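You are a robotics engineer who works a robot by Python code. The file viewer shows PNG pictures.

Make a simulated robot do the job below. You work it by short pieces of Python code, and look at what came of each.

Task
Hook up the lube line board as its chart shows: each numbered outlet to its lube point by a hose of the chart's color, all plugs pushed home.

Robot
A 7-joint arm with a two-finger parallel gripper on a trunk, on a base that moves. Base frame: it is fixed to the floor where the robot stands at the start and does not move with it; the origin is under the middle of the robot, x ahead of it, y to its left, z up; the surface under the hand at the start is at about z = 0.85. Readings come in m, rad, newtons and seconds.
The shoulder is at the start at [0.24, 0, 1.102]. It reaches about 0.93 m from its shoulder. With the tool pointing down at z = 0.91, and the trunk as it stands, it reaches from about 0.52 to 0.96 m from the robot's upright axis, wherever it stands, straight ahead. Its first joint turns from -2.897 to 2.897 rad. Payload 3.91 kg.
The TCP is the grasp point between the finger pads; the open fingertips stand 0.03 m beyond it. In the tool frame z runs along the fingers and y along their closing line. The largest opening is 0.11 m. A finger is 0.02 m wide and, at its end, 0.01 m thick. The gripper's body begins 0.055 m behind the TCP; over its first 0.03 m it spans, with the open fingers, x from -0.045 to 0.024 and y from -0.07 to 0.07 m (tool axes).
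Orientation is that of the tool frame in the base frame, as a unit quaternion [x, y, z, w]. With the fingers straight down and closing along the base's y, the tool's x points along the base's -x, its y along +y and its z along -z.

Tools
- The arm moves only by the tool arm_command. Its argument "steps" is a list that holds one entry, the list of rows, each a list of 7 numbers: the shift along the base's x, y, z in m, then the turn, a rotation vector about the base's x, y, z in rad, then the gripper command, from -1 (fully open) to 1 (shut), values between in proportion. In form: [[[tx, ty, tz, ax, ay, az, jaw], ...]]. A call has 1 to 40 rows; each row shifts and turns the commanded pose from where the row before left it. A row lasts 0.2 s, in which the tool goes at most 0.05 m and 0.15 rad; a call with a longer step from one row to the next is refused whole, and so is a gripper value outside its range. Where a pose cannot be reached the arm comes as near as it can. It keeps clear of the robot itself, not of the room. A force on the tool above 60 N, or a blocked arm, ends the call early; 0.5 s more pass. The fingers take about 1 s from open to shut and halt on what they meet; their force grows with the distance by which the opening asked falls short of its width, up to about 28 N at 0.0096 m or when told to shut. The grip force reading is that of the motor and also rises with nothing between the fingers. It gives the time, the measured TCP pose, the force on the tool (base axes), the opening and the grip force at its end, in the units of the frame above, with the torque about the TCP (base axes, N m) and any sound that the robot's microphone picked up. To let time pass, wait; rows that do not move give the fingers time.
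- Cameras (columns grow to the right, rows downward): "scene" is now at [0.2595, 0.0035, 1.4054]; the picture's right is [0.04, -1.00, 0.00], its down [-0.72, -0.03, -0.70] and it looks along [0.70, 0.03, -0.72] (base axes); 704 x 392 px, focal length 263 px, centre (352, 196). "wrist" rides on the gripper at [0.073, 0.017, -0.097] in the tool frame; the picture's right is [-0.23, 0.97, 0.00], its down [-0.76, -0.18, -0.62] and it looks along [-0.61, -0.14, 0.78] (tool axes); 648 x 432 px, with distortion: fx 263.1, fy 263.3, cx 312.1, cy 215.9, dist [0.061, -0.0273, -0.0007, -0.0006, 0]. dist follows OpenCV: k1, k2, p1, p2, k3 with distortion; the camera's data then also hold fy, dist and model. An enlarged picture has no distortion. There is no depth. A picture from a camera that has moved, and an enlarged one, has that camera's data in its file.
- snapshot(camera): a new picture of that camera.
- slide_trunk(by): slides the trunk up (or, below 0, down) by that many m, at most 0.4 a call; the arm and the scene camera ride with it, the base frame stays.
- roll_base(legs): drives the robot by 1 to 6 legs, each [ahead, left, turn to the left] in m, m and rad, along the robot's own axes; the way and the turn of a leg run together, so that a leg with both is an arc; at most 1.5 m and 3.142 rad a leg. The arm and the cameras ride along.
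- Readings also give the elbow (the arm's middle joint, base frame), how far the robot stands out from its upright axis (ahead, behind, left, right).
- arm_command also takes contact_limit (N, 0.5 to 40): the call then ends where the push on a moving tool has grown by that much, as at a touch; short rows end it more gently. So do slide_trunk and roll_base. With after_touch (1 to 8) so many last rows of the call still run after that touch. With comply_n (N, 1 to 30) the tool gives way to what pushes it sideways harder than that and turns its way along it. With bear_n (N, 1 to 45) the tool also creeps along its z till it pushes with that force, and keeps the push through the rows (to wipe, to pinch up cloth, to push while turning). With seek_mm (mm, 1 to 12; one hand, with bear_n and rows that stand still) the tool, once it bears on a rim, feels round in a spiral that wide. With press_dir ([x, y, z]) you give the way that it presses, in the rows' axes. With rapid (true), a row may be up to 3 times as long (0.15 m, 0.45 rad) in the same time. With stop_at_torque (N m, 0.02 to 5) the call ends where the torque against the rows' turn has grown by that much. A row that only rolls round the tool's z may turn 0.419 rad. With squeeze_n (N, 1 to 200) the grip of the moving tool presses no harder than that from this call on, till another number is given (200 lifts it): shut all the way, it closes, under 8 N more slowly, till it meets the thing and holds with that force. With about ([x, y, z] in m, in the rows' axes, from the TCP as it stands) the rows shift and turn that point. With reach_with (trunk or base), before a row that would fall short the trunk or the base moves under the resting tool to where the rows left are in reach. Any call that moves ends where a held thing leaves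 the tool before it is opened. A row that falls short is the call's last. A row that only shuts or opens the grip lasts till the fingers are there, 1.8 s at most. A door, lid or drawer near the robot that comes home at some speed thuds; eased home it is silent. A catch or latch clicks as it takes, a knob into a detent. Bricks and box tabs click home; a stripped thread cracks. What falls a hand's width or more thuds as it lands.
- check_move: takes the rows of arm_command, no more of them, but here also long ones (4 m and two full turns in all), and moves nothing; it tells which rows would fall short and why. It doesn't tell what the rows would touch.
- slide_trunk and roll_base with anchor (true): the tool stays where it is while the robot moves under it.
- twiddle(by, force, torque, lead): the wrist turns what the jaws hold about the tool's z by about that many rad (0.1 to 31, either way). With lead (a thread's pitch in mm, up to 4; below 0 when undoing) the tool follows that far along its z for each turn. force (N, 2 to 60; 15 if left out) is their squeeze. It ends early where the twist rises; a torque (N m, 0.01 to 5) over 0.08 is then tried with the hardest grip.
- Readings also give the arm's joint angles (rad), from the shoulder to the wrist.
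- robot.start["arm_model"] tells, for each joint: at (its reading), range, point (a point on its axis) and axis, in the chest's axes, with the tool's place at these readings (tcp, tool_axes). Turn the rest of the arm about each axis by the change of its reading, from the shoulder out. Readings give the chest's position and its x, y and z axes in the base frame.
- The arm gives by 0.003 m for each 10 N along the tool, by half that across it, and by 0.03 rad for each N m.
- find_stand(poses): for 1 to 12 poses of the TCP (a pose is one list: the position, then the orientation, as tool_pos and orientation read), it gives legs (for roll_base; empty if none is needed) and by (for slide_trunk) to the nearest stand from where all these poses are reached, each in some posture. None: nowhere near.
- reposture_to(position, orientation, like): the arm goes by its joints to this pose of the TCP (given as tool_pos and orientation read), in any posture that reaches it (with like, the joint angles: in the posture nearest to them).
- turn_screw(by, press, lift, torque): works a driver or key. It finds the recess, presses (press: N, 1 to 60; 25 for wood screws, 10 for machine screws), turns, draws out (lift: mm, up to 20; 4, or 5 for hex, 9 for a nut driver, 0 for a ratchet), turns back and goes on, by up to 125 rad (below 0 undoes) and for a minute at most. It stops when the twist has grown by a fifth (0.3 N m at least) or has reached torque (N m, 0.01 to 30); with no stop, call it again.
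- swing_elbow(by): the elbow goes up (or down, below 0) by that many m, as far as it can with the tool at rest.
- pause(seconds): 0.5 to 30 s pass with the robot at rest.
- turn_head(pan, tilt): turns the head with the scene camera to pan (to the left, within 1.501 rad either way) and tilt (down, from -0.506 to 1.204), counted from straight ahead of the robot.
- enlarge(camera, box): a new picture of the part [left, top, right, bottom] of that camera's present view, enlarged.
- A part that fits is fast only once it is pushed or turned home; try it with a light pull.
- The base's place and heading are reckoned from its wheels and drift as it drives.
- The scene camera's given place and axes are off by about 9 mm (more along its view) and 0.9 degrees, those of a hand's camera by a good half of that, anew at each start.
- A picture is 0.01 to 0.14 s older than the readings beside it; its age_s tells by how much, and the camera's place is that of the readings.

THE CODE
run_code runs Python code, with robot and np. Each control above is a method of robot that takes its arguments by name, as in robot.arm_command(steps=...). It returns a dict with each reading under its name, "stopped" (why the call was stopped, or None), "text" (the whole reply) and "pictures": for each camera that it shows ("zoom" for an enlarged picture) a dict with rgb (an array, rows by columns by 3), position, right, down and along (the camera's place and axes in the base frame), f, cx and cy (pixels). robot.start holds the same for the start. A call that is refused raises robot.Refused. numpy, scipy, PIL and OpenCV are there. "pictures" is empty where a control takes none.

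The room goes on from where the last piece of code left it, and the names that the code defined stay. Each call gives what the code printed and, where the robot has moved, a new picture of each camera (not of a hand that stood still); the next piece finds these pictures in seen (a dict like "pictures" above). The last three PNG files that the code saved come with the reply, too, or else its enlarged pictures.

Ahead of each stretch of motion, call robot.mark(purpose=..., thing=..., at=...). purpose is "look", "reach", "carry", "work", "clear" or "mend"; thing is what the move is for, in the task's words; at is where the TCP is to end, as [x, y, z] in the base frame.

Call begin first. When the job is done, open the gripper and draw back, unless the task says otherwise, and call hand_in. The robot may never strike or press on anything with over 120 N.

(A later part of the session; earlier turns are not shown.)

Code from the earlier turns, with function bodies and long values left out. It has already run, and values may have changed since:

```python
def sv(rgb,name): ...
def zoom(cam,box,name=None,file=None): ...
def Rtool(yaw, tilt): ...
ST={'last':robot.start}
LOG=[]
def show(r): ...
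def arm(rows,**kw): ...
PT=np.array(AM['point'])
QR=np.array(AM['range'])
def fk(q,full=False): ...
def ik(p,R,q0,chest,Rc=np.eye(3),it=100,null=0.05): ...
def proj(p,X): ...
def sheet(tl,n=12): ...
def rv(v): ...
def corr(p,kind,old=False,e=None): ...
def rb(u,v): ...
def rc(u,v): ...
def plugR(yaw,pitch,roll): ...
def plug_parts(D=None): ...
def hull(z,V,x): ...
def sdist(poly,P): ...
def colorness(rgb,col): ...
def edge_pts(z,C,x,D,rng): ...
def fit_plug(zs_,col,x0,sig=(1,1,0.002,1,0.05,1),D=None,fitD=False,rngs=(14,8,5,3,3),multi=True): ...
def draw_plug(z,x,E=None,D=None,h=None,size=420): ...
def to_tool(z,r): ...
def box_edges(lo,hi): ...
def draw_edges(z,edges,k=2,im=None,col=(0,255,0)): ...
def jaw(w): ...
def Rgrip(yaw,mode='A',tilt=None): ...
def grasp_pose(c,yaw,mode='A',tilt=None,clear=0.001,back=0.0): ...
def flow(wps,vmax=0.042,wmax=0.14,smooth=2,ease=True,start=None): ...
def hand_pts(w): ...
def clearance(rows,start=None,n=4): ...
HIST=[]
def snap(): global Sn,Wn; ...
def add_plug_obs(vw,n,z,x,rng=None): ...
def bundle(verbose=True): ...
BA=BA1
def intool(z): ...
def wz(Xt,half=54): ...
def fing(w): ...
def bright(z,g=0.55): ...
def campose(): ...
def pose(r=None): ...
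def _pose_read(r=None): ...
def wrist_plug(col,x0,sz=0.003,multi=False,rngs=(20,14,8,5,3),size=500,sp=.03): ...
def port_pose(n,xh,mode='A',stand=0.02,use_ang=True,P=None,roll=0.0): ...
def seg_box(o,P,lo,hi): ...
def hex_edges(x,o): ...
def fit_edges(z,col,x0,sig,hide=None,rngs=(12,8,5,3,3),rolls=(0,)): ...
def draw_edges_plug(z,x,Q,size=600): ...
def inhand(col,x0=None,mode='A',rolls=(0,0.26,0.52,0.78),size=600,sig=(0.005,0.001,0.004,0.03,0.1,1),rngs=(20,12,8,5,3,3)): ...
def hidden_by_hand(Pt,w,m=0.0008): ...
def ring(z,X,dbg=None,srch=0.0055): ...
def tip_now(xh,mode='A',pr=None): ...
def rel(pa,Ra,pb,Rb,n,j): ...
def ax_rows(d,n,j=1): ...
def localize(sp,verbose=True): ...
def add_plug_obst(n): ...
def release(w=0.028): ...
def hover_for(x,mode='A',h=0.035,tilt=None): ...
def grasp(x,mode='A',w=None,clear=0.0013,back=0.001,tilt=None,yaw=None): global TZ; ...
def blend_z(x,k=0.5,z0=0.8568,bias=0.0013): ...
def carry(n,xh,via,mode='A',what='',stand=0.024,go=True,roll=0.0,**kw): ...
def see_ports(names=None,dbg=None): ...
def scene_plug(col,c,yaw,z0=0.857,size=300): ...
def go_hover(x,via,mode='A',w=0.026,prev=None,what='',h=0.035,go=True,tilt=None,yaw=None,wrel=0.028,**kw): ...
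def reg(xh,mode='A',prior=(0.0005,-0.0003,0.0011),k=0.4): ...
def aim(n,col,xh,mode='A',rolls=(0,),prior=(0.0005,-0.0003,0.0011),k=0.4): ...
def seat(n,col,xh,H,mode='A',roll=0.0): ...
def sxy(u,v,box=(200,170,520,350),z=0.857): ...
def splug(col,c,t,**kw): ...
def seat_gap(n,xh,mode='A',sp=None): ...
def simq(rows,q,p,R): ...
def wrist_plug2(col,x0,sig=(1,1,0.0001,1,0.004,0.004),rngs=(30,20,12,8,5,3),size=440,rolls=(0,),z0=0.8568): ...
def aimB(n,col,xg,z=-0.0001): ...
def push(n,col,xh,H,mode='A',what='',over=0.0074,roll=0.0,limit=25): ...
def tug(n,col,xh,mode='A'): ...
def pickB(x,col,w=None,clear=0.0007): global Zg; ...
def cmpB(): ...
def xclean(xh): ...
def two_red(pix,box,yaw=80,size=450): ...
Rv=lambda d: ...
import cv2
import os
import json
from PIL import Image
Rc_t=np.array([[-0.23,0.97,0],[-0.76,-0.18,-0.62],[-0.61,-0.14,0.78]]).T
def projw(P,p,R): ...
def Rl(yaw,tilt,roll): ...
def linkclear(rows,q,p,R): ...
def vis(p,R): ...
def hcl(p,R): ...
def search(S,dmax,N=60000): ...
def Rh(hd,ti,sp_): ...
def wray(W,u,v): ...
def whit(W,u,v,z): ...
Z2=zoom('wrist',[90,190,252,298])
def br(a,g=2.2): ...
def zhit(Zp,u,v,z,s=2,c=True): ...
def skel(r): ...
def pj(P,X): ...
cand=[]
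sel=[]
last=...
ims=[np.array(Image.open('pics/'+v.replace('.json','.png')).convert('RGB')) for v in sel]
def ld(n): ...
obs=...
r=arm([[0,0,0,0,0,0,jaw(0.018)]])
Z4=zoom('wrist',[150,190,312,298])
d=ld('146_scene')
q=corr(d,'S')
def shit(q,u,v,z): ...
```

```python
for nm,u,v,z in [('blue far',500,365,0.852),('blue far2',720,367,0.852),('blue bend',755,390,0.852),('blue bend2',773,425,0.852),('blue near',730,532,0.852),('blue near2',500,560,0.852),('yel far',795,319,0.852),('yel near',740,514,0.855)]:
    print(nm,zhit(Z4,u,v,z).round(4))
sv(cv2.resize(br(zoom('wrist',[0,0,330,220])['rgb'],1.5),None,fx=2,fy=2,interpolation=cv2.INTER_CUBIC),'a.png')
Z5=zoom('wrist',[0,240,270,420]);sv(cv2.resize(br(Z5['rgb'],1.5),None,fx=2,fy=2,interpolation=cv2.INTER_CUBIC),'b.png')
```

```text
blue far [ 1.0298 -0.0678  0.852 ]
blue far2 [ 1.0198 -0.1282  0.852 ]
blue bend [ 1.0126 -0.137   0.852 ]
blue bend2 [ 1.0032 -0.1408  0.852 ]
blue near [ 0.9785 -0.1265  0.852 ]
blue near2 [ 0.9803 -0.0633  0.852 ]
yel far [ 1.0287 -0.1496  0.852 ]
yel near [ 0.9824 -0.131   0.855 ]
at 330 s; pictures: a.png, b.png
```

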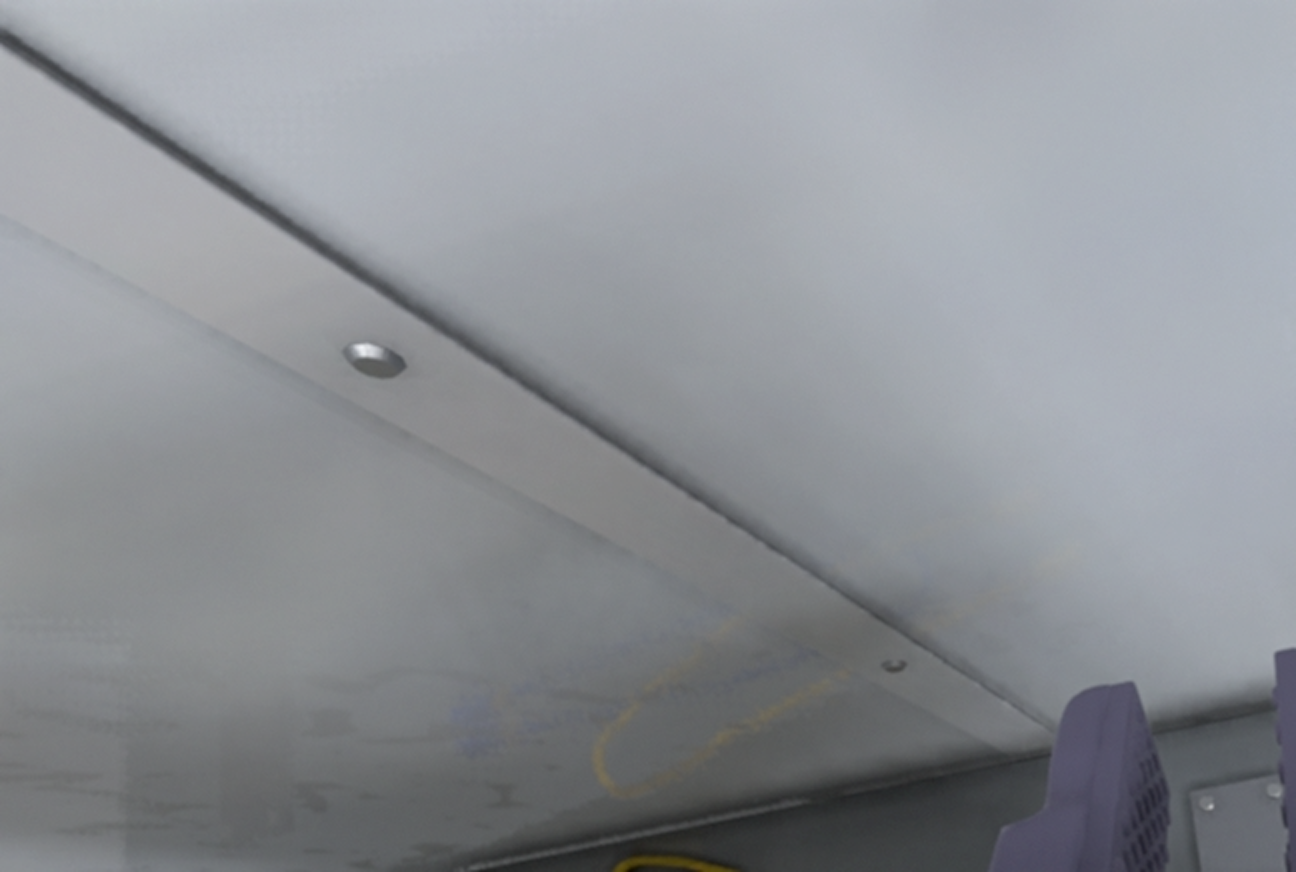

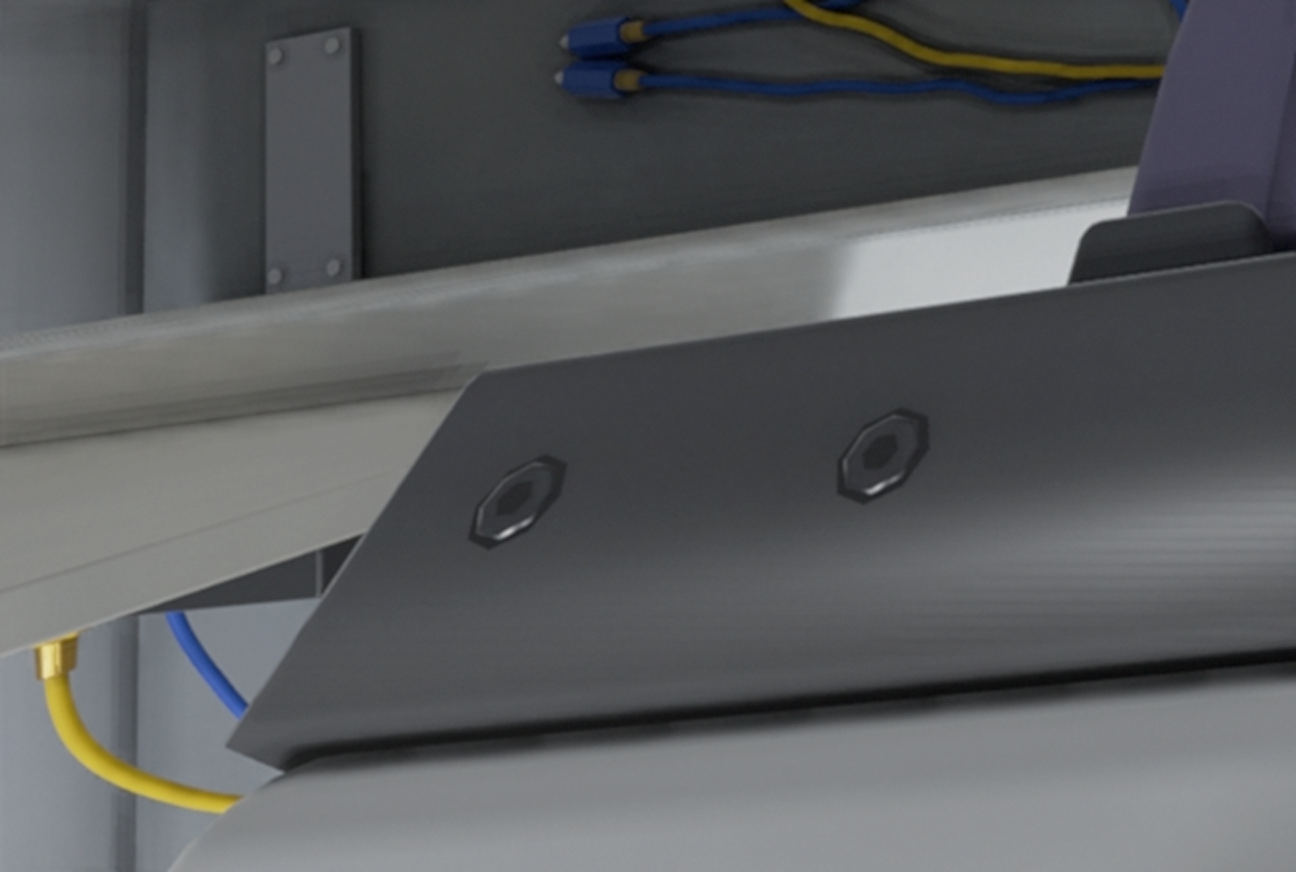

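```python
a=zhit(Z2,600,228,0.852);b=zhit(Z2,555,97,0.852);print('hose',a,'mirror',b,'wall x',(a[0]+b[0])/2)
# pair readings with scene pictures
wj=sorted([f for f in os.listdir('pics') if f.endswith('_wrist.json')],key=lambda s:int(s.split('_')[0]))
WP={f:np.array(json.load(open('pics/'+f))['position']) for f in wj}
pairs=[]
for r,w in HIST:
    for f,p in WP.items():
        n=int(f.split('_')[0])
        if np.allclose(p,w['position'],atol=1e-5) and os.path.exists('pics/%03d_scene.json'%(n+1)): pairs.append((r,'%03d_scene'%(n+1)));break
print(len(pairs))
def cyl(c,ax,r,h0,h1,n=12,m=3):
    ax=np.array(ax,float);u=np.cross(ax,[0.3,0.5,0.81]);u/=np.linalg.norm(u);v=np.cross(ax,u);t=np.linspace(0,2*np.pi,n,endpoint=False)
    return np.vstack([c+h*ax+r*(np.cos(t)[:,None]*u+np.sin(t)[:,None]*v) for h in np.linspace(h0,h1,m)])
def boxp(c,A,lo,hi,n=4):
    return c+np.vstack([np.linspace(a,b,n) for a,b in box_edges(lo,hi)])@np.array(A)
def parts(pts,axs,tp,tR,w=0.028):
    Wc,E,S=pts[5],pts[3],pts[1];f=(Wc-E)/np.linalg.norm(Wc-E);u=(E-S)/np.linalg.norm(E-S);a6=axs[5];a4=axs[3];o={}
    o['wcyl']=cyl(Wc,a6,0.036,-0.045,0.045,m=2)
    o['fork']=boxp(Wc,[a6,np.cross(f,a6),f],[-0.045,-0.036,-0.085],[0.045,0.036,-0.03])
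    o['tube']=cyl(Wc,f,0.033,-0.24,-0.085,m=9)
    o['link4']=boxp(E,[a4,np.cross(f,a4),f],[-0.055,-0.045,0.03],[0.055,0.045,0.125])
    o['ecyl']=cyl(E,a4,0.05,-0.062,0.062,m=2)
    o['flange']=cyl(Wc,tR[:,2],0.038,0.02,0.10,m=3)
    o['body']=boxp(tp,tR.T,[-0.024,-0.057,-0.11],[0.024,0.057,-0.055])
    o['body2']=boxp(tp,tR.T,[-0.045,-0.028,-0.11],[-0.024,0.028,-0.055],3)
    c=np.array([0.075,0.017,-0.096]);o['cam']=boxp(tp+tR@c,(tR@Rc_t).T,[-0.018,-0.018,-0.036],[0.018,0.018,0],2)
    return o
def overlay(r,name,pad=110,s=4):
    d=ld(name);q=corr(d,'S');pts,axs,tp,tR=skel(r);o=parts(pts,axs,tp,tR)
    c,dd=pj(q,(pts[5]*2+tp)/3);c=c[0].astype(int);x0=int(np.clip(c[0]-pad,0,704-2*pad));y0=int(np.clip(c[1]-pad*0.8,0,392-int(1.6*pad)))
    im=cv2.resize(d['rgb'][y0:y0+int(1.6*pad),x0:x0+2*pad],None,fx=s,fy=s,interpolation=cv2.INTER_CUBIC)
    for k,X in o.items():
        uv,dd=pj(q,X)
        if dd.min()<0.05: continue
        h=cv2.convexHull(((uv-[x0,y0]+0.5)*s).astype(np.int32));cv2.polylines(im,[h],True,(0,255,0),1)
    return im
sel=[pairs[i] for i in (0,8,20,32,len(pairs)-8,len(pairs)-3)]
sv(sheet([overlay(r,n,pad=88) for r,n in sel],2),'a.png')
```

```text
hose [1.0834 0.0387 0.852 ] mirror [1.122  0.0503 0.852 ] wall x 1.1027230168627797
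98
at 330 s; pictures: a.png
```

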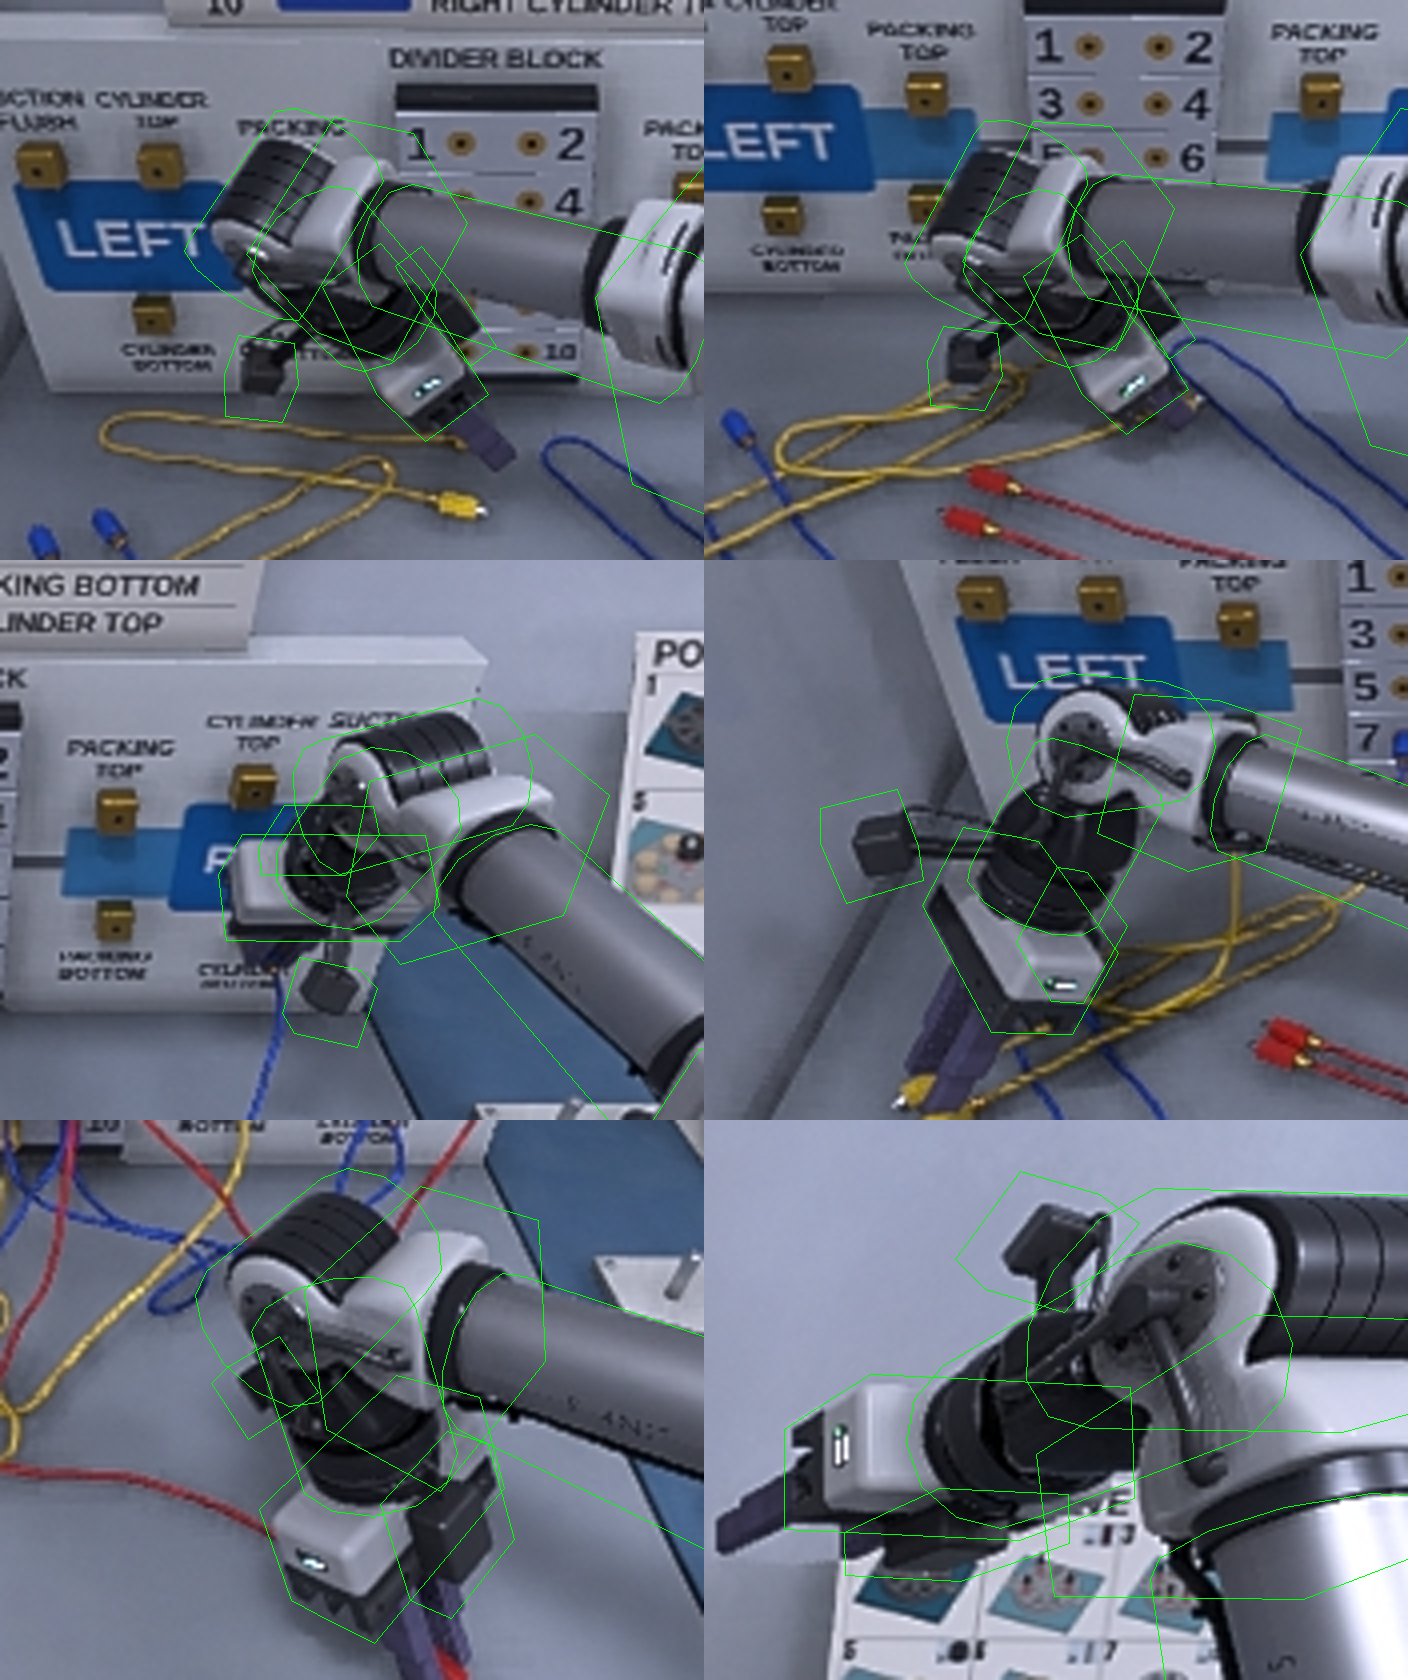

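```python
from scipy.optimize import minimize
def parts(pts,axs,tp,tR,w=0.028):
    Wc,E,S=pts[5],pts[3],pts[1];f=(Wc-E)/np.linalg.norm(Wc-E);u=(E-S)/np.linalg.norm(E-S);a6=axs[5];a4=axs[3];o={}
    o['wcyl']=cyl(Wc,a6,0.031,-0.039,0.039,m=4)
    o['fork']=boxp(Wc,[a6,np.cross(f,a6),f],[-0.038,-0.031,-0.066],[0.038,0.031,-0.03])
    o['tube']=cyl(Wc,f,0.030,-0.21,-0.066,m=12)
    o['link4']=boxp(E,[a4,np.cross(f,a4),f],[-0.047,-0.04,0.03],[0.047,0.04,0.155],5)
    o['ecyl']=cyl(E,a4,0.048,-0.058,0.058,m=2)
    o['upper']=cyl(E,u,0.05,-0.36,-0.04,n=8,m=6)
    o['flange']=cyl(Wc,tR[:,2],0.035,0.02,0.095,m=4)
    o['body']=boxp(tp,tR.T,[-0.024,-0.057,-0.11],[0.024,0.057,-0.055])
    o['body2']=boxp(tp,tR.T,[-0.045,-0.028,-0.11],[-0.024,0.028,-0.055],3)
    c=np.array([0.075,0.017,-0.096]);o['cam']=boxp(tp+tR@c,(tR@Rc_t).T,[-0.014,-0.014,-0.03],[0.014,0.014,0],2)
    return o
sv(sheet([overlay(r,n,pad=88) for r,n in sel],2),'a.png')
d=ld('150_scene');q=corr(d,'S')
for nm,u,v,z in [('brown leg',928,647,0),('tray corner',975,570,0.25),('bench leg',622,558,0)]: print(nm,shit(q,u/2,v/2,z).round(3))
d=ld('138_scene');q=corr(d,'S');sv(cv2.resize(br(d['rgb'],1.5),None,fx=2,fy=2,interpolation=cv2.INTER_CUBIC),'b.png')
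for nm,u,v,z in [('brown corner',333,186,0.8),('brown corner',333,186,0.9),('sheet tip',470,368,0.7),('sheet tip',470,368,0.8),('leg',350,310,0)]: print(nm,shit(q,u,v,z).round(3))
```

```text
brown leg [-0.36  -1.049  0.   ]
tray corner [-0.413 -1.139  0.25 ]
bench leg [ 0.533 -1.103  0.   ]
brown corner [-0.361 -1.181  0.8  ]
brown corner [-0.304 -1.034  0.9  ]
sheet tip [-0.4   -0.395  0.7  ]
sheet tip [-0.345 -0.376  0.8  ]
leg [-0.386 -1.061  0.   ]
at 330 s; pictures: a.png, b.png
```

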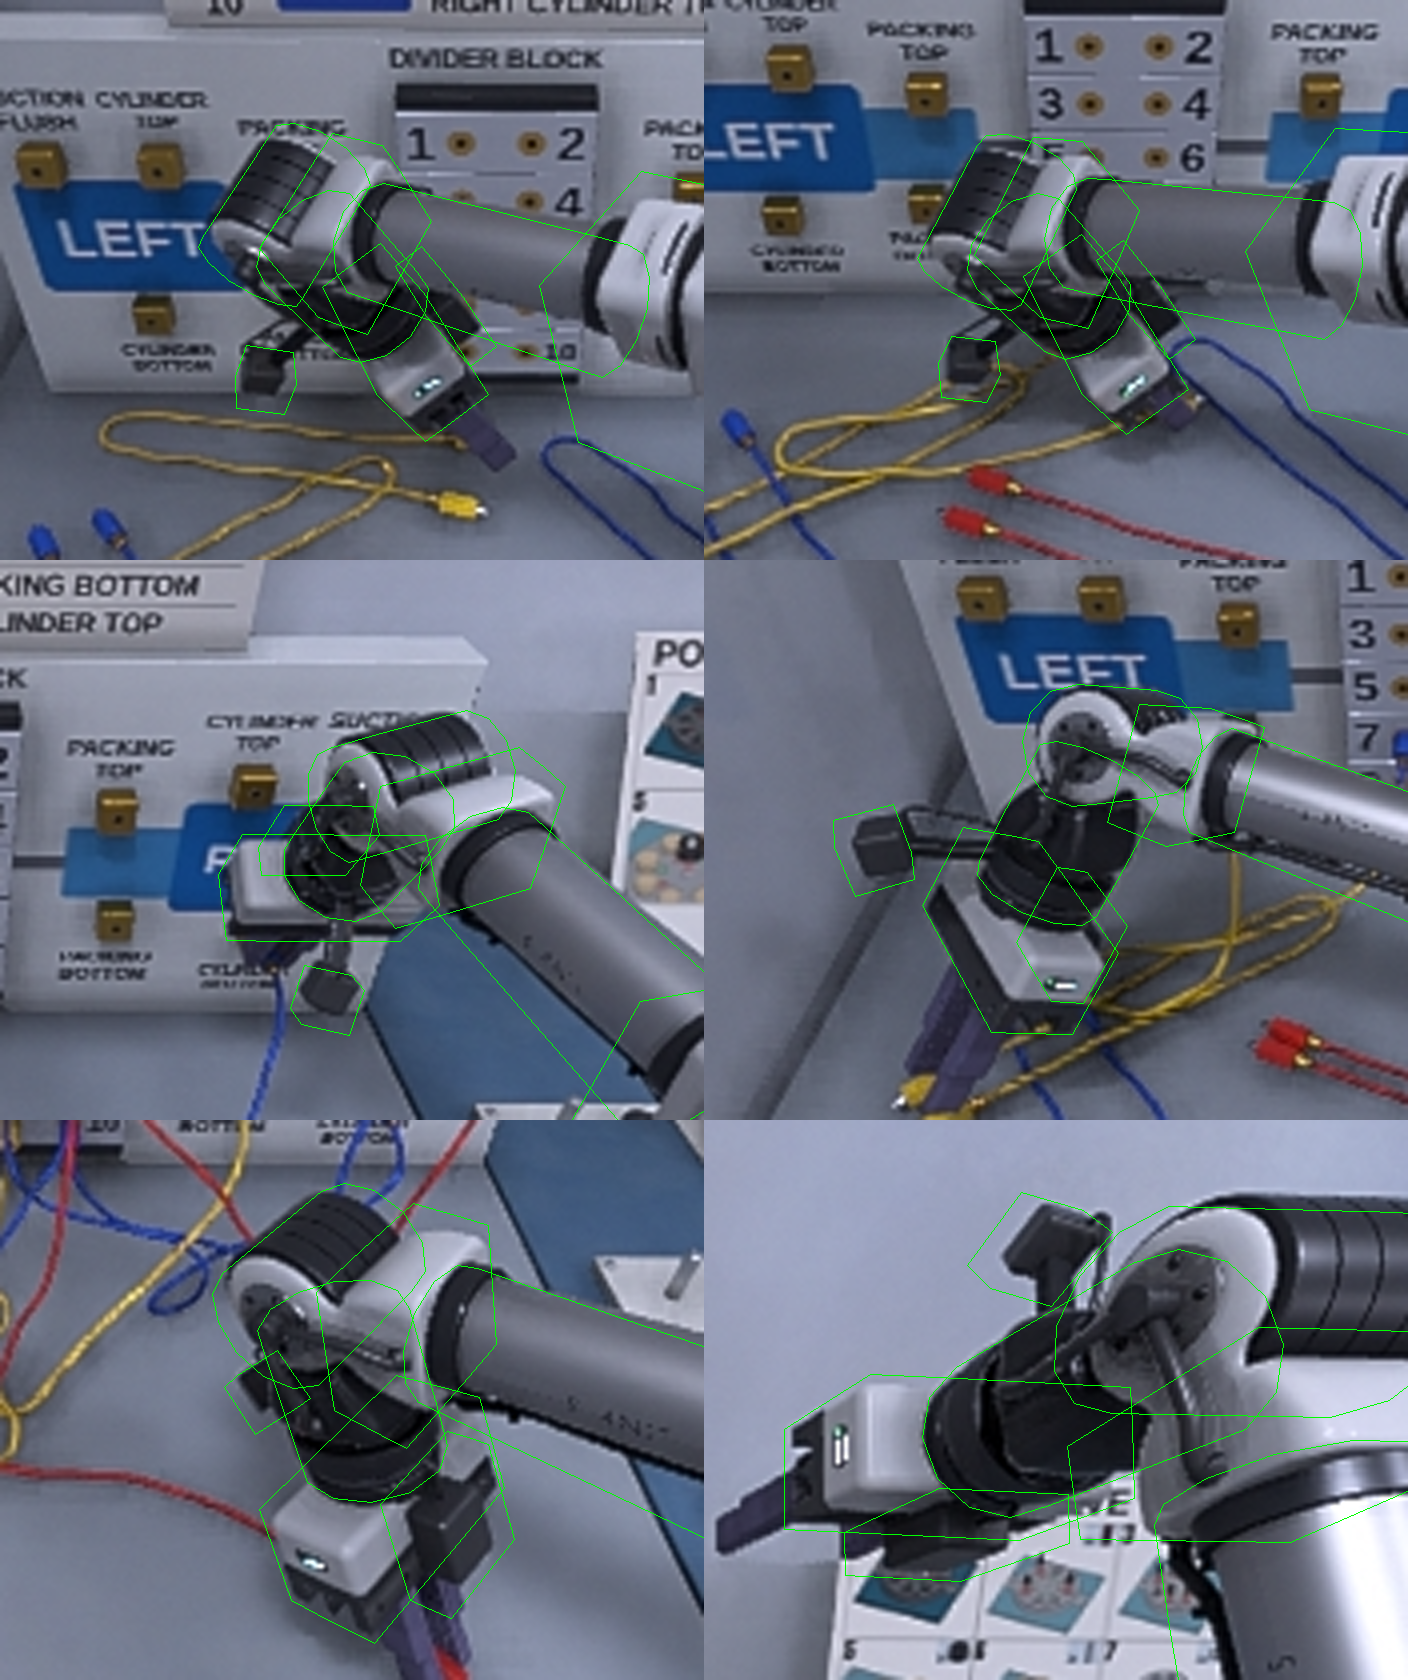

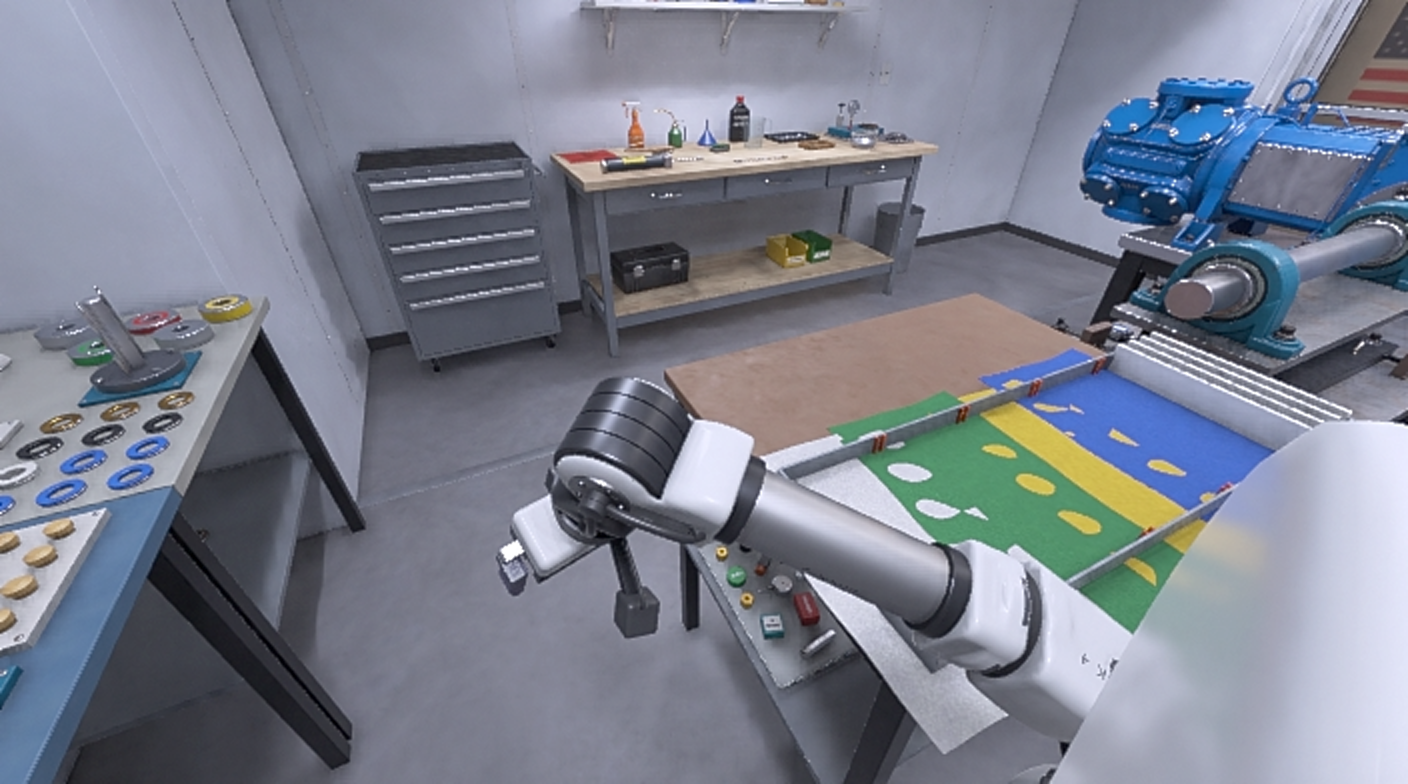

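```python
ENV={'board':([0.906,-0.352,0.85],[0.947,0.38,1.16]),'chart':([0.912,-0.225,1.15],[0.927,0.26,1.46]),'wall':([1.10,-2,0],[2,1,3]),'table':([0.473,-1.9,0.8],[1.2,0.41,0.85]),
     'foot':([0.947,-0.317,0.85],[1.067,-0.267,0.858]),'items':([0.53,-0.72,0.85],[0.80,-0.40,0.90]),'valve':([0.5,-1.12,0.85],[0.86,-0.66,0.96]),'RSF':([0.82,-0.312,1.04],[0.906,-0.28,1.08])}
def sdbox(X,lo,hi):
    dd=np.maximum(np.array(lo)-X,X-np.array(hi));m=dd.max(1);return np.where(m>0,np.linalg.norm(np.clip(dd,0,None),axis=1),m)
pa=np.array([0.903,0,0.85]);pu=np.array([0.14,0,0.27]);pL=np.linalg.norm(pu);pu=pu/pL;pn=np.array([-pu[2],0,pu[0]])
def sdenv(X):
    o={k:sdbox(X,*v) for k,v in ENV.items()}
    Y=np.c_[(X-pa)@pn,X[:,1],(X-pa)@pu];o['pchart']=sdbox(Y,[-0.15,-0.97,0],[0.003,-0.535,pL]);return o
LEGS=[([0.517,-0.41],[0.557,-0.317]),([0.517,-1.16],[0.557,-1.085]),([0.517,0.34],[0.557,0.40])]
def baseclear(b):
    c=np.array(b[:2]);R2=np.array([[np.cos(b[2]),-np.sin(b[2])],[np.sin(b[2]),np.cos(b[2])]])
    legs=[np.linalg.norm(np.clip(np.maximum(np.array(lo)-c,c-np.array(hi)),0,None))-0.34 for lo,hi in LEGS]
    posts=[0.473-(c+R2@[sx*0.137,sy*0.153])[0]-0.027 for sx in(1,-1) for sy in (1,-1)]
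    return np.array(legs),np.array(posts)
def kin(b,q):
    Rc=rv([0,0,b[2]]);c=np.array([b[0],b[1],b[3]])+Rc@[0.1425,0,0];pp,RR,pts,axs=fk(np.array(q),True);return pts@Rc.T+c,axs@Rc.T,Rc@pp+c,Rc@RR
def clear_all(pts,axs,tp,tR,detail=False):
    o=parts(pts,axs,tp,tR);names=list(o);X=np.vstack([o[k] for k in names]);idx=np.cumsum([0]+[len(o[k]) for k in names]);S=sdenv(X)
    M=np.array([np.minimum.reduceat(S[e],idx[:-1]) for e in S])
    if detail: return sorted([(round(float(M[i,j]),4),e,n) for i,e in enumerate(S) for j,n in enumerate(names)])[:detail]
    return M
def opt(tip,b0,q0,bm=0.02,maxslant=0.15,camup=True):
    def unpack(v): return v[:4],v[4:11],v[11]
    def ineq(v):
        b,q,t=unpack(v);k=kin(b,q);M=clear_all(*k);M[3]+=0.012;M[4]+=0.012;l,p=baseclear(b);tR=k[3]
        return np.r_[M.ravel()-t,l-bm,p-bm,maxslant-abs(tR[2,1]),q[3]-0.2]
    def eq(v):
        b,q,t=unpack(v);k=kin(b,q);return k[2]+0.03*k[3][:,2]-tip
    v0=np.r_[b0,q0,0];bd=[(-0.1,0.4),(-1,0.05),(-1.5,1.5),(0.95,1.16)]+[(a+0.05,b-0.05) for a,b in QR]+[(-0.1,0.1)]
    s=minimize(lambda v:-10*v[11],v0,method='SLSQP',bounds=bd,constraints=[{'type':'ineq','fun':lambda v:10*ineq(v)},{'type':'eq','fun':lambda v:10*eq(v)}],options={'maxiter':60})
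    b,q,t=unpack(s.x);k=kin(b,q);return dict(b=b,q=q,t=t,ok=(np.abs(eq(s.x)).max()<1e-3 and ineq(s.x).min()>-2e-3),k=k)
def rep(s):
    k=s['k'];print('t %.4f'%s['t'],s['ok'],'base',s['b'].round(3),'q',s['q'].round(2),'\n   W',k[0][5].round(3),'E',k[0][3].round(3),'z',k[3][:,2].round(2),'x',k[3][:,0].round(2),clear_all(*k,detail=4))
import time;t0=time.time()
tipB=np.array([1.019,-0.124,0.8605]);Rg=Rtool(np.radians(90),np.radians(58));Rg=Rg if Rg[2,0]>0 else Rg@np.diag([-1,-1,1.]);print(Rg.round(2))
sols=[]
for b0 in ([0.28,-0.68,0,1.15],[0.17,-0.45,0,1.15]):
    Rc=rv([0,0,b0[2]]);c=np.array([b0[0],b0[1],b0[3]])+Rc@[0.1425,0,0]
    q,e1,e2,el=ik(tipB-0.03*Rg[:,2],Rg,ST['last']['joint angles'],c,Rc);print(q.round(2),e1,e2,el)
    s=opt(tipB,b0,q);rep(s);sols.append(s);print(time.time()-t0)
```

```text
[[ 0.    1.    0.  ]
 [ 0.53 -0.    0.85]
 [ 0.85  0.   -0.53]]
[-0.02  1.08 -1.31  1.2  -1.56  0.72 -0.67] 2.5438405243138006e-16 4.811666008291331e-16 [ 0.8438 -0.6396  0.9887]
t 0.0155 True base [ 0.289 -0.689  0.     1.062] q [-0.15  1.36 -1.3   1.11 -1.54  1.07 -0.44] 
   W [ 1.033 -0.278  1.037] E [ 0.877 -0.601  0.997] z [-0.06  0.66 -0.75] x [-0.    0.75  0.66] [(0.0155, 'board', 'fork'), (0.0155, 'board', 'tube'), (0.0155, 'pchart', 'link4'), (0.0155, 'valve', 'upper')]
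0.5614073276519775
[ 0.34  1.02 -1.17  1.16 -1.38  1.08 -1.09] 7.850462293418876e-17 5.426361508538187e-16 [ 0.7188 -0.5245  0.9726]
t 0.0184 True base [ 0.286 -0.809 -0.018  1.16 ] q [-0.62  1.44 -2.34  0.42  0.47  0.62 -1.64] 
   W [ 1.028 -0.335  0.963] E [ 0.805 -0.591  1.088] z [-0.04  0.9  -0.43] x [-0.    0.44  0.9 ] [(0.0064, 'table', 'body2'), (0.0184, 'board', 'body'), (0.0184, 'wall', 'body'), (0.0185, 'board', 'fork')]
3.1052253246307373
at 330 s; pictures: none, as the robot has not moved
```

```python
L1=np.linalg.norm(PT[3]-PT[1]);L2=np.linalg.norm(PT[5]-PT[3]);print(L1,L2)
def geo(S,tp,tR,sw):
    # arm skeleton from shoulder, tool pose and swivel (0 = elbow up, + = to the right)
    Wc=tp-0.205*tR[:,2];d=Wc-S;D=np.linalg.norm(d)
    if D>L1+L2-0.004: return None
    n=d/D;a=(L1**2-L2**2+D*D)/(2*D);h=np.sqrt(L1**2-a*a);up=np.array([0,0,1.])-n[2]*n;up/=np.linalg.norm(up);rt=np.cross(n,up)
    E=S+a*n+h*(np.cos(sw)*up+np.sin(sw)*rt);f=(Wc-E)/L2;u=(E-S)/L1
    a4=np.cross(u,f);a4/=np.linalg.norm(a4);a6=np.cross(f,tR[:,2]);a6/=np.linalg.norm(a6)
    pts=np.zeros((7,3));pts[1]=S;pts[3]=E;pts[5]=Wc;axs=np.zeros((7,3));axs[3]=a4;axs[5]=a6;return pts,axs,tp,tR
def Rslot(tilt,dy=0): return Rtool(np.radians(90+dy),np.radians(tilt))@np.diag([-1,-1,1.]) if Rtool(np.radians(90),1.0)[2,0]<0 else Rtool(np.radians(90+dy),np.radians(tilt))
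def linkmin(k):
    M=clear_all(*k);return M[:,:6].min()
SW=np.radians(np.arange(0,131,10))
for bz in (1.16,1.10):
  for bx,by in [(0.24,-0.64),(0.24,-0.70),(0.26,-0.66),(0.26,-0.70),(0.26,-0.74),(0.28,-0.68),(0.28,-0.74),(0.28,-0.78)]:
    S=np.array([bx+0.2425,by,bz]);R=Rslot(60,3);tp=tipB-0.03*R[:,2]
    c=[(lambda k: linkmin(k) if k else np.nan)(geo(S,tp,R,s)) for s in SW]
    print(bz,bx,by,'legs %.3f posts %.3f'%(baseclear([bx,by,0])[0].min(),baseclear([bx,by,0])[1].min()),'D %.3f'%np.linalg.norm(tp-0.205*R[:,2]-S),(np.array(c)*1000).round(0))
```

```text
0.3617183019975627 0.36166301995089295
1.16 0.24 -0.64 legs 0.020 posts 0.069 D 0.656 [-5.  0.  7. 11. 17. 20. 22. 19. 15. 11.  8.  6.  4.  0.]
1.16 0.24 -0.7 legs 0.061 posts 0.069 D 0.687 [-2.  2.  7. 12. 15. 17. 19. 16. 13. 10.  8.  6.  5.  4.]
1.16 0.26 -0.66 legs 0.019 posts 0.049 D 0.649 [-3.  3.  9. 15. 21. 24. 25. 21. 16. 12. 10. -4.  5. -4.]
1.16 0.26 -0.7 legs 0.047 posts 0.049 D 0.671 [ 2.  5. 10. 16. 20. 23. 23. 18. 15. 12.  9.  4.  6.  4.]
1.16 0.26 -0.74 legs 0.078 posts 0.049 D 0.694 [ 3.  7. 12. 15. 17. 20. 18. 16. 13. 11.  9.  7.  6.  5.]
1.16 0.28 -0.68 legs 0.019 posts 0.029 D 0.644 [-1.  6. 11. 18. 24. 28. 20. 12.  7.  5.  9. -9. -3.  2.]
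1.16 0.28 -0.74 legs 0.066 posts 0.029 D 0.679 [ 4.  9. 15. 19. 22. 25. 22. 18. 14. 13. 11. -0.  0.  5.]
1.16 0.28 -0.78 legs 0.046 posts 0.029 D 0.704 [ 9. 11. 14. 17. 19. 19. 17. 15. 13. 11.  9.  8.  7.  6.]
1.1 0.24 -0.64 legs 0.020 posts 0.069 D 0.642 [ -6.   2.   6.  13.  18.  21.  19.  15.  11.   9. -10.   0.  -9. -20.]
1.1 0.24 -0.7 legs 0.061 posts 0.069 D 0.673 [ -2.   3.   9.  13.  17.  19.  16.  13.  10.   8.  -6.   3.   4. -12.]
1.1 0.26 -0.66 legs 0.019 posts 0.049 D 0.635 [ -3.   5.  10.  17.  22.  25.  21.  11.   4.   5.  -7. -13.  -3. -24.]
1.1 0.26 -0.7 legs 0.047 posts 0.049 D 0.657 [ -0.   5.  12.  17.  21.  23.  19.  12.   6.   6.  -9. -12.  -1. -15.]
1.1 0.26 -0.74 legs 0.078 posts 0.049 D 0.681 [ 3.  9. 13. 16. 20. 18. 16. 13. 11. 10. -3. -7.  0. -5.]
1.1 0.28 -0.68 legs 0.019 posts 0.029 D 0.630 [ -0.   7.  14.  21.  26.  24.  10.  -0.  -2.   1.  -7. -21. -10. -22.]
1.1 0.28 -0.74 legs 0.066 posts 0.029 D 0.665 [  4.  10.  16.  20.  24.  22.  12.   4.   0.   3.  -0. -21. -12. -12.]
1.1 0.28 -0.78 legs 0.046 posts 0.029 D 0.691 [  8.  12.  15.  19.  19.  17.  15.  12.   8.   8.  -0. -12.  -6.  -2.]
at 330 s; pictures: none, as the robot has not moved
```

```python
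def swivel(pts):
    S,E,Wc=pts[1],pts[3],pts[5];n=(Wc-S)/np.linalg.norm(Wc-S);up=np.array([0,0,1.])-n[2]*n;up/=np.linalg.norm(up);rt=np.cross(n,up);return np.degrees(np.arctan2((E-S)@rt,(E-S)@up))
def chest_of(b): Rc=rv([0,0,b[2]]);return np.array([b[0],b[1],b[3]])+Rc@[0.1425,0,0],Rc
def sim2(rows,q,p,R,b,null=0.02,it=14,off=None):
    c,Rc=chest_of(b);out=[]
    for r_ in rows:
        p=p+r_[:3];R=rv(r_[3:6])@R;q,e1,e2,el=ik(p,R,q,c,Rc,it=it,null=null);k=kin(b,q)
        kk=k if off is None else off(k)
        out.append(dict(q=q,e=e1+0.1*e2,sw=swivel(k[0]),cl=clear_all(*kk,detail=2),p=p,R=R,k=k))
    return out
def prt(out,step=1):
    for i,o in enumerate(out):
        if i%step==0 or i==len(out)-1: print(i,o['p'].round(3),'sw %.0f'%o['sw'],'e %.3f'%o['e'],o['q'].round(2),o['cl'])
# how well does the simulated elbow match the past calls?
print('swivel now',swivel(skel(ST['last'])[0]))
print([round(swivel(skel(r)[0])) for r in LOG[::3]])
def Rs(hd,tilt): return Rslot(tilt,hd-90)
b_side=[0.27,-0.71,0,1.159];b_now=[-0.0019,-0.0012,0.017,1.159]
DRV=np.array([0.83,-0.46,1.20]);RD=Rs(35,40)
p0,R0=pose();q0=np.array(ST['last']['joint angles'])
Rb=rv([0,0,b_now[2]]);drv0=np.array([*b_now[:2],0])+Rb@(DRV-[*b_side[:2],0]);RD0=Rb@RD
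rowsA=flow([(p0+[-0.14,0,0.01],R0,jaw(0.028)),(np.array([0.66,-0.1,1.22]),Rs(20,42),jaw(0.028)),(drv0,RD0,jaw(0.028))])
oa=sim2(rowsA,q0,p0,R0,b_now);prt(oa,4)
tipY=np.array([1.014,-0.212,0.859]);RY=Rs(92,52)
rowsB=flow([(np.array([0.96,-0.41,1.12]),Rs(65,38),0),(np.array([1.018,-0.33,1.0]),Rs(90,42),0),(tipY-0.03*RY[:,2]+[0.004,-0.03,0.05],RY,0),(tipY-0.03*RY[:,2],RY,0)],start=(DRV,RD))
ob=sim2(rowsB,oa[-1]['q'],DRV,RD,b_side);prt(ob,1)
```

```text
swivel now 122.71228457519878
[105, 77, 75, 75, 69, 77, 66, 83, 67, 89, 89, 70, 90, 68, 83, 97, 76, 77, 92, 80, 86, 89, 88, 103, 88, 110, 87, 100, 92, 92, 93, 93, 94, 111, 105, 101, 75, 84, 91, 77, 78, 71, 81, 124]
0 [ 0.962 -0.347  1.233] sw 122 e 0.000 [ 0.84  1.7  -0.96  0.62 -1.78  1.24 -0.25] [(0.0669, 'chart', 'body'), (0.0788, 'board', 'body2')]
4 [ 0.822 -0.326  1.24 ] sw 121 e 0.000 [ 1.28  1.55 -0.92  1.42 -1.74  1.39  0.07] [(0.1251, 'chart', 'body'), (0.1444, 'chart', 'cam')]
8 [ 0.727 -0.195  1.229] sw 118 e 0.000 [ 1.41  1.49 -0.9   1.92 -1.62  1.49  0.27] [(0.1793, 'chart', 'cam'), (0.1957, 'chart', 'body')]
12 [ 0.647 -0.054  1.217] sw 112 e 0.000 [ 1.39  1.54 -0.86  2.27 -1.5   1.5   0.54] [(0.25, 'chart', 'cam'), (0.2615, 'chart', 'body')]
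16 [0.6   0.102 1.209] sw 95 e 0.000 [ 1.12  1.74 -0.89  2.42 -1.5   1.43  0.93] [(0.2907, 'chart', 'cam'), (0.2977, 'items', 'ecyl')]
20 [0.557 0.248 1.201] sw 78 e 0.000 [ 0.71  1.95 -1.01  2.38 -1.57  1.4   1.24] [(0.3221, 'RSF', 'ecyl'), (0.3277, 'chart', 'ecyl')]
21 [0.554 0.258 1.2  ] sw 78 e 0.000 [ 0.67  1.95 -1.02  2.37 -1.58  1.41  1.26] [(0.3201, 'RSF', 'ecyl'), (0.3209, 'chart', 'ecyl')]
0 [ 0.839 -0.457  1.195] sw 80 e 0.000 [ 0.66  1.92 -1.05  2.35 -1.6   1.39  1.21] [(0.154, 'valve', 'upper'), (0.163, 'board', 'body')]
1 [ 0.861 -0.448  1.181] sw 84 e 0.000 [ 0.64  1.86 -1.11  2.31 -1.64  1.34  1.07] [(0.14, 'board', 'body'), (0.1527, 'valve', 'upper')]
2 [ 0.892 -0.436  1.162] sw 89 e 0.000 [ 0.62  1.78 -1.18  2.23 -1.67  1.27  0.85] [(0.1075, 'board', 'body'), (0.1303, 'board', 'body2')]
3 [ 0.924 -0.424  1.142] sw 92 e 0.000 [ 0.6   1.71 -1.24  2.13 -1.66  1.21  0.62] [(0.0765, 'board', 'body'), (0.1068, 'board', 'body2')]
4 [ 0.952 -0.409  1.119] sw 95 e 0.000 [ 0.56  1.65 -1.29  2.02 -1.63  1.16  0.4 ] [(0.0507, 'board', 'body'), (0.0842, 'pchart', 'body')]
5 [ 0.973 -0.392  1.092] sw 97 e 0.000 [ 0.51  1.58 -1.34  1.92 -1.61  1.12  0.2 ] [(0.0358, 'board', 'body'), (0.0707, 'pchart', 'body')]
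6 [ 0.988 -0.371  1.062] sw 100 e 0.000 [ 0.45  1.51 -1.37  1.82 -1.58  1.08  0.02] [(0.0231, 'board', 'body'), (0.057, 'board', 'cam')]
7 [ 1.003 -0.351  1.031] sw 102 e 0.000 [ 0.39  1.45 -1.4   1.71 -1.54  1.06 -0.19] [(0.0102, 'board', 'body'), (0.0413, 'pchart', 'fork')]
8 [ 1.014 -0.329  1.001] sw 104 e 0.000 [ 0.33  1.39 -1.41  1.6  -1.51  1.03 -0.35] [(0.0091, 'board', 'body'), (0.0171, 'pchart', 'fork')]
9 [ 1.018 -0.304  0.971] sw 107 e 0.000 [ 0.28  1.31 -1.41  1.52 -1.5   0.97 -0.47] [(0.0092, 'pchart', 'fork'), (0.0138, 'pchart', 'tube')]
10 [ 1.018 -0.279  0.941] sw 109 e 0.000 [ 0.23  1.24 -1.42  1.45 -1.51  0.9  -0.55] [(0.0062, 'pchart', 'tube'), (0.0151, 'board', 'body')]
11 [ 1.017 -0.256  0.909] sw 111 e 0.000 [ 0.17  1.18 -1.42  1.38 -1.51  0.84 -0.61] [(-0.0014, 'valve', 'ecyl'), (0.0023, 'pchart', 'tube')]
12 [ 1.016 -0.241  0.887] sw 111 e 0.000 [ 0.13  1.15 -1.43  1.32 -1.51  0.81 -0.65] [(-0.0119, 'valve', 'ecyl'), (0.0032, 'pchart', 'tube')]
13 [ 1.015 -0.236  0.877] sw 111 e 0.000 [ 0.11  1.14 -1.43  1.3  -1.51  0.8  -0.66] [(-0.0156, 'valve', 'ecyl'), (0.0012, 'pchart', 'tube')]
at 330 s; pictures: none, as the robot has not moved
```

```python
t=robot.check_move(steps=[rowsA])['text'];print(t)
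if t.startswith('every row'):
    robot.mark(purpose='reach',thing='yellow hose behind the lube line board',at=[0.82,-0.46,1.20])
    r=arm(rowsA);show(r);print('sw',swivel(skel(r)[0]))
    r=robot.roll_base(legs=[[0.110,-0.561,-0.017],[0.147,-0.149,0]]);ST['last']=r;print(r['text']);snap()
```

```text
every row is in reach
{'stopped': None, 'time': 334.6, 'tool_pos': [0.5552, 0.2601, 1.1997], 'orientation': [0.895, 0.288, 0.322, -0.106], 'contact_force': [-0.7, -0.2, 0.6], 'moment': [0.0, 0.0, -0.04], 'width': 0.0277, 'grip_force': 0.0, 'joint angles': [0.635, 1.908, -1.021, 2.363, -1.6, 1.454, 1.255], 'elbow': [0.5284, -0.1661, 1.2969]}
{"joints allow a turn about the tool's z of": [1.745, -4.189]}
sw 81.59151046268882
time: 341.1
tool_pos: [0.8169, -0.4477, 1.2]
orientation: [0.897, 0.28, 0.325, -0.103]
contact_force: [0.2, 0.0, 0.0]
moment: [0.0, -0.01, 0.03]
width: 0.0277
grip_force: 0.0
joint angles: [0.635, 1.908, -1.021, 2.363, -1.604, 1.452, 1.253]
elbow: [0.7843, -0.8728, 1.297]
trunk travel left (down, up): [-0.676, 0.006]
robot x, y, heading: [0.2572, -0.6977, -0.004]
stands out: [0.601, 0.34, 0.34, 0.34]
chest position: [0.3974, -0.6972, 1.1612]
chest axes: [[1.0, -0.0031, -0.0005], [0.0031, 1.0, 0.0004], [0.0005, -0.0004, 1.0]]
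head pan, tilt: [0.002, 0.681]
cam in tool [ 0.0733  0.0182 -0.0959] fk [ 0.8184 -0.4475  1.2011] read [0.8169, -0.4477, 1.2]
at 341 s; pictures: scene, wrist
```

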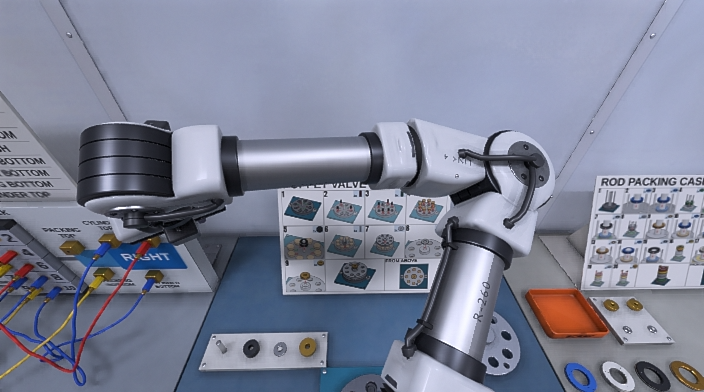

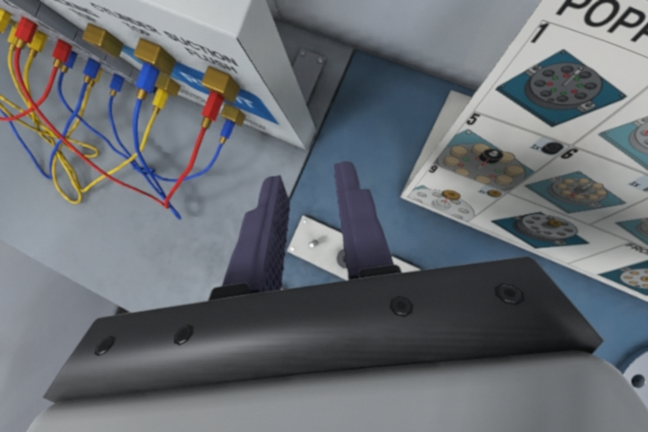

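```python
Za=zoom('wrist',[240,20,450,160]);sv(cv2.resize(br(Za['rgb'],1.6),None,fx=2,fy=2,interpolation=cv2.INTER_CUBIC),'a.png')
Zb=zoom('wrist',[380,0,648,230]);sv(cv2.resize(br(Zb['rgb'],1.4),None,fx=2,fy=2,interpolation=cv2.INTER_CUBIC),'b.png')
print(Za['rgb'].shape,Zb['rgb'].shape)
```

```text
(436, 648, 3) (436, 648, 3)
at 341 s; pictures: a.png, b.png
```

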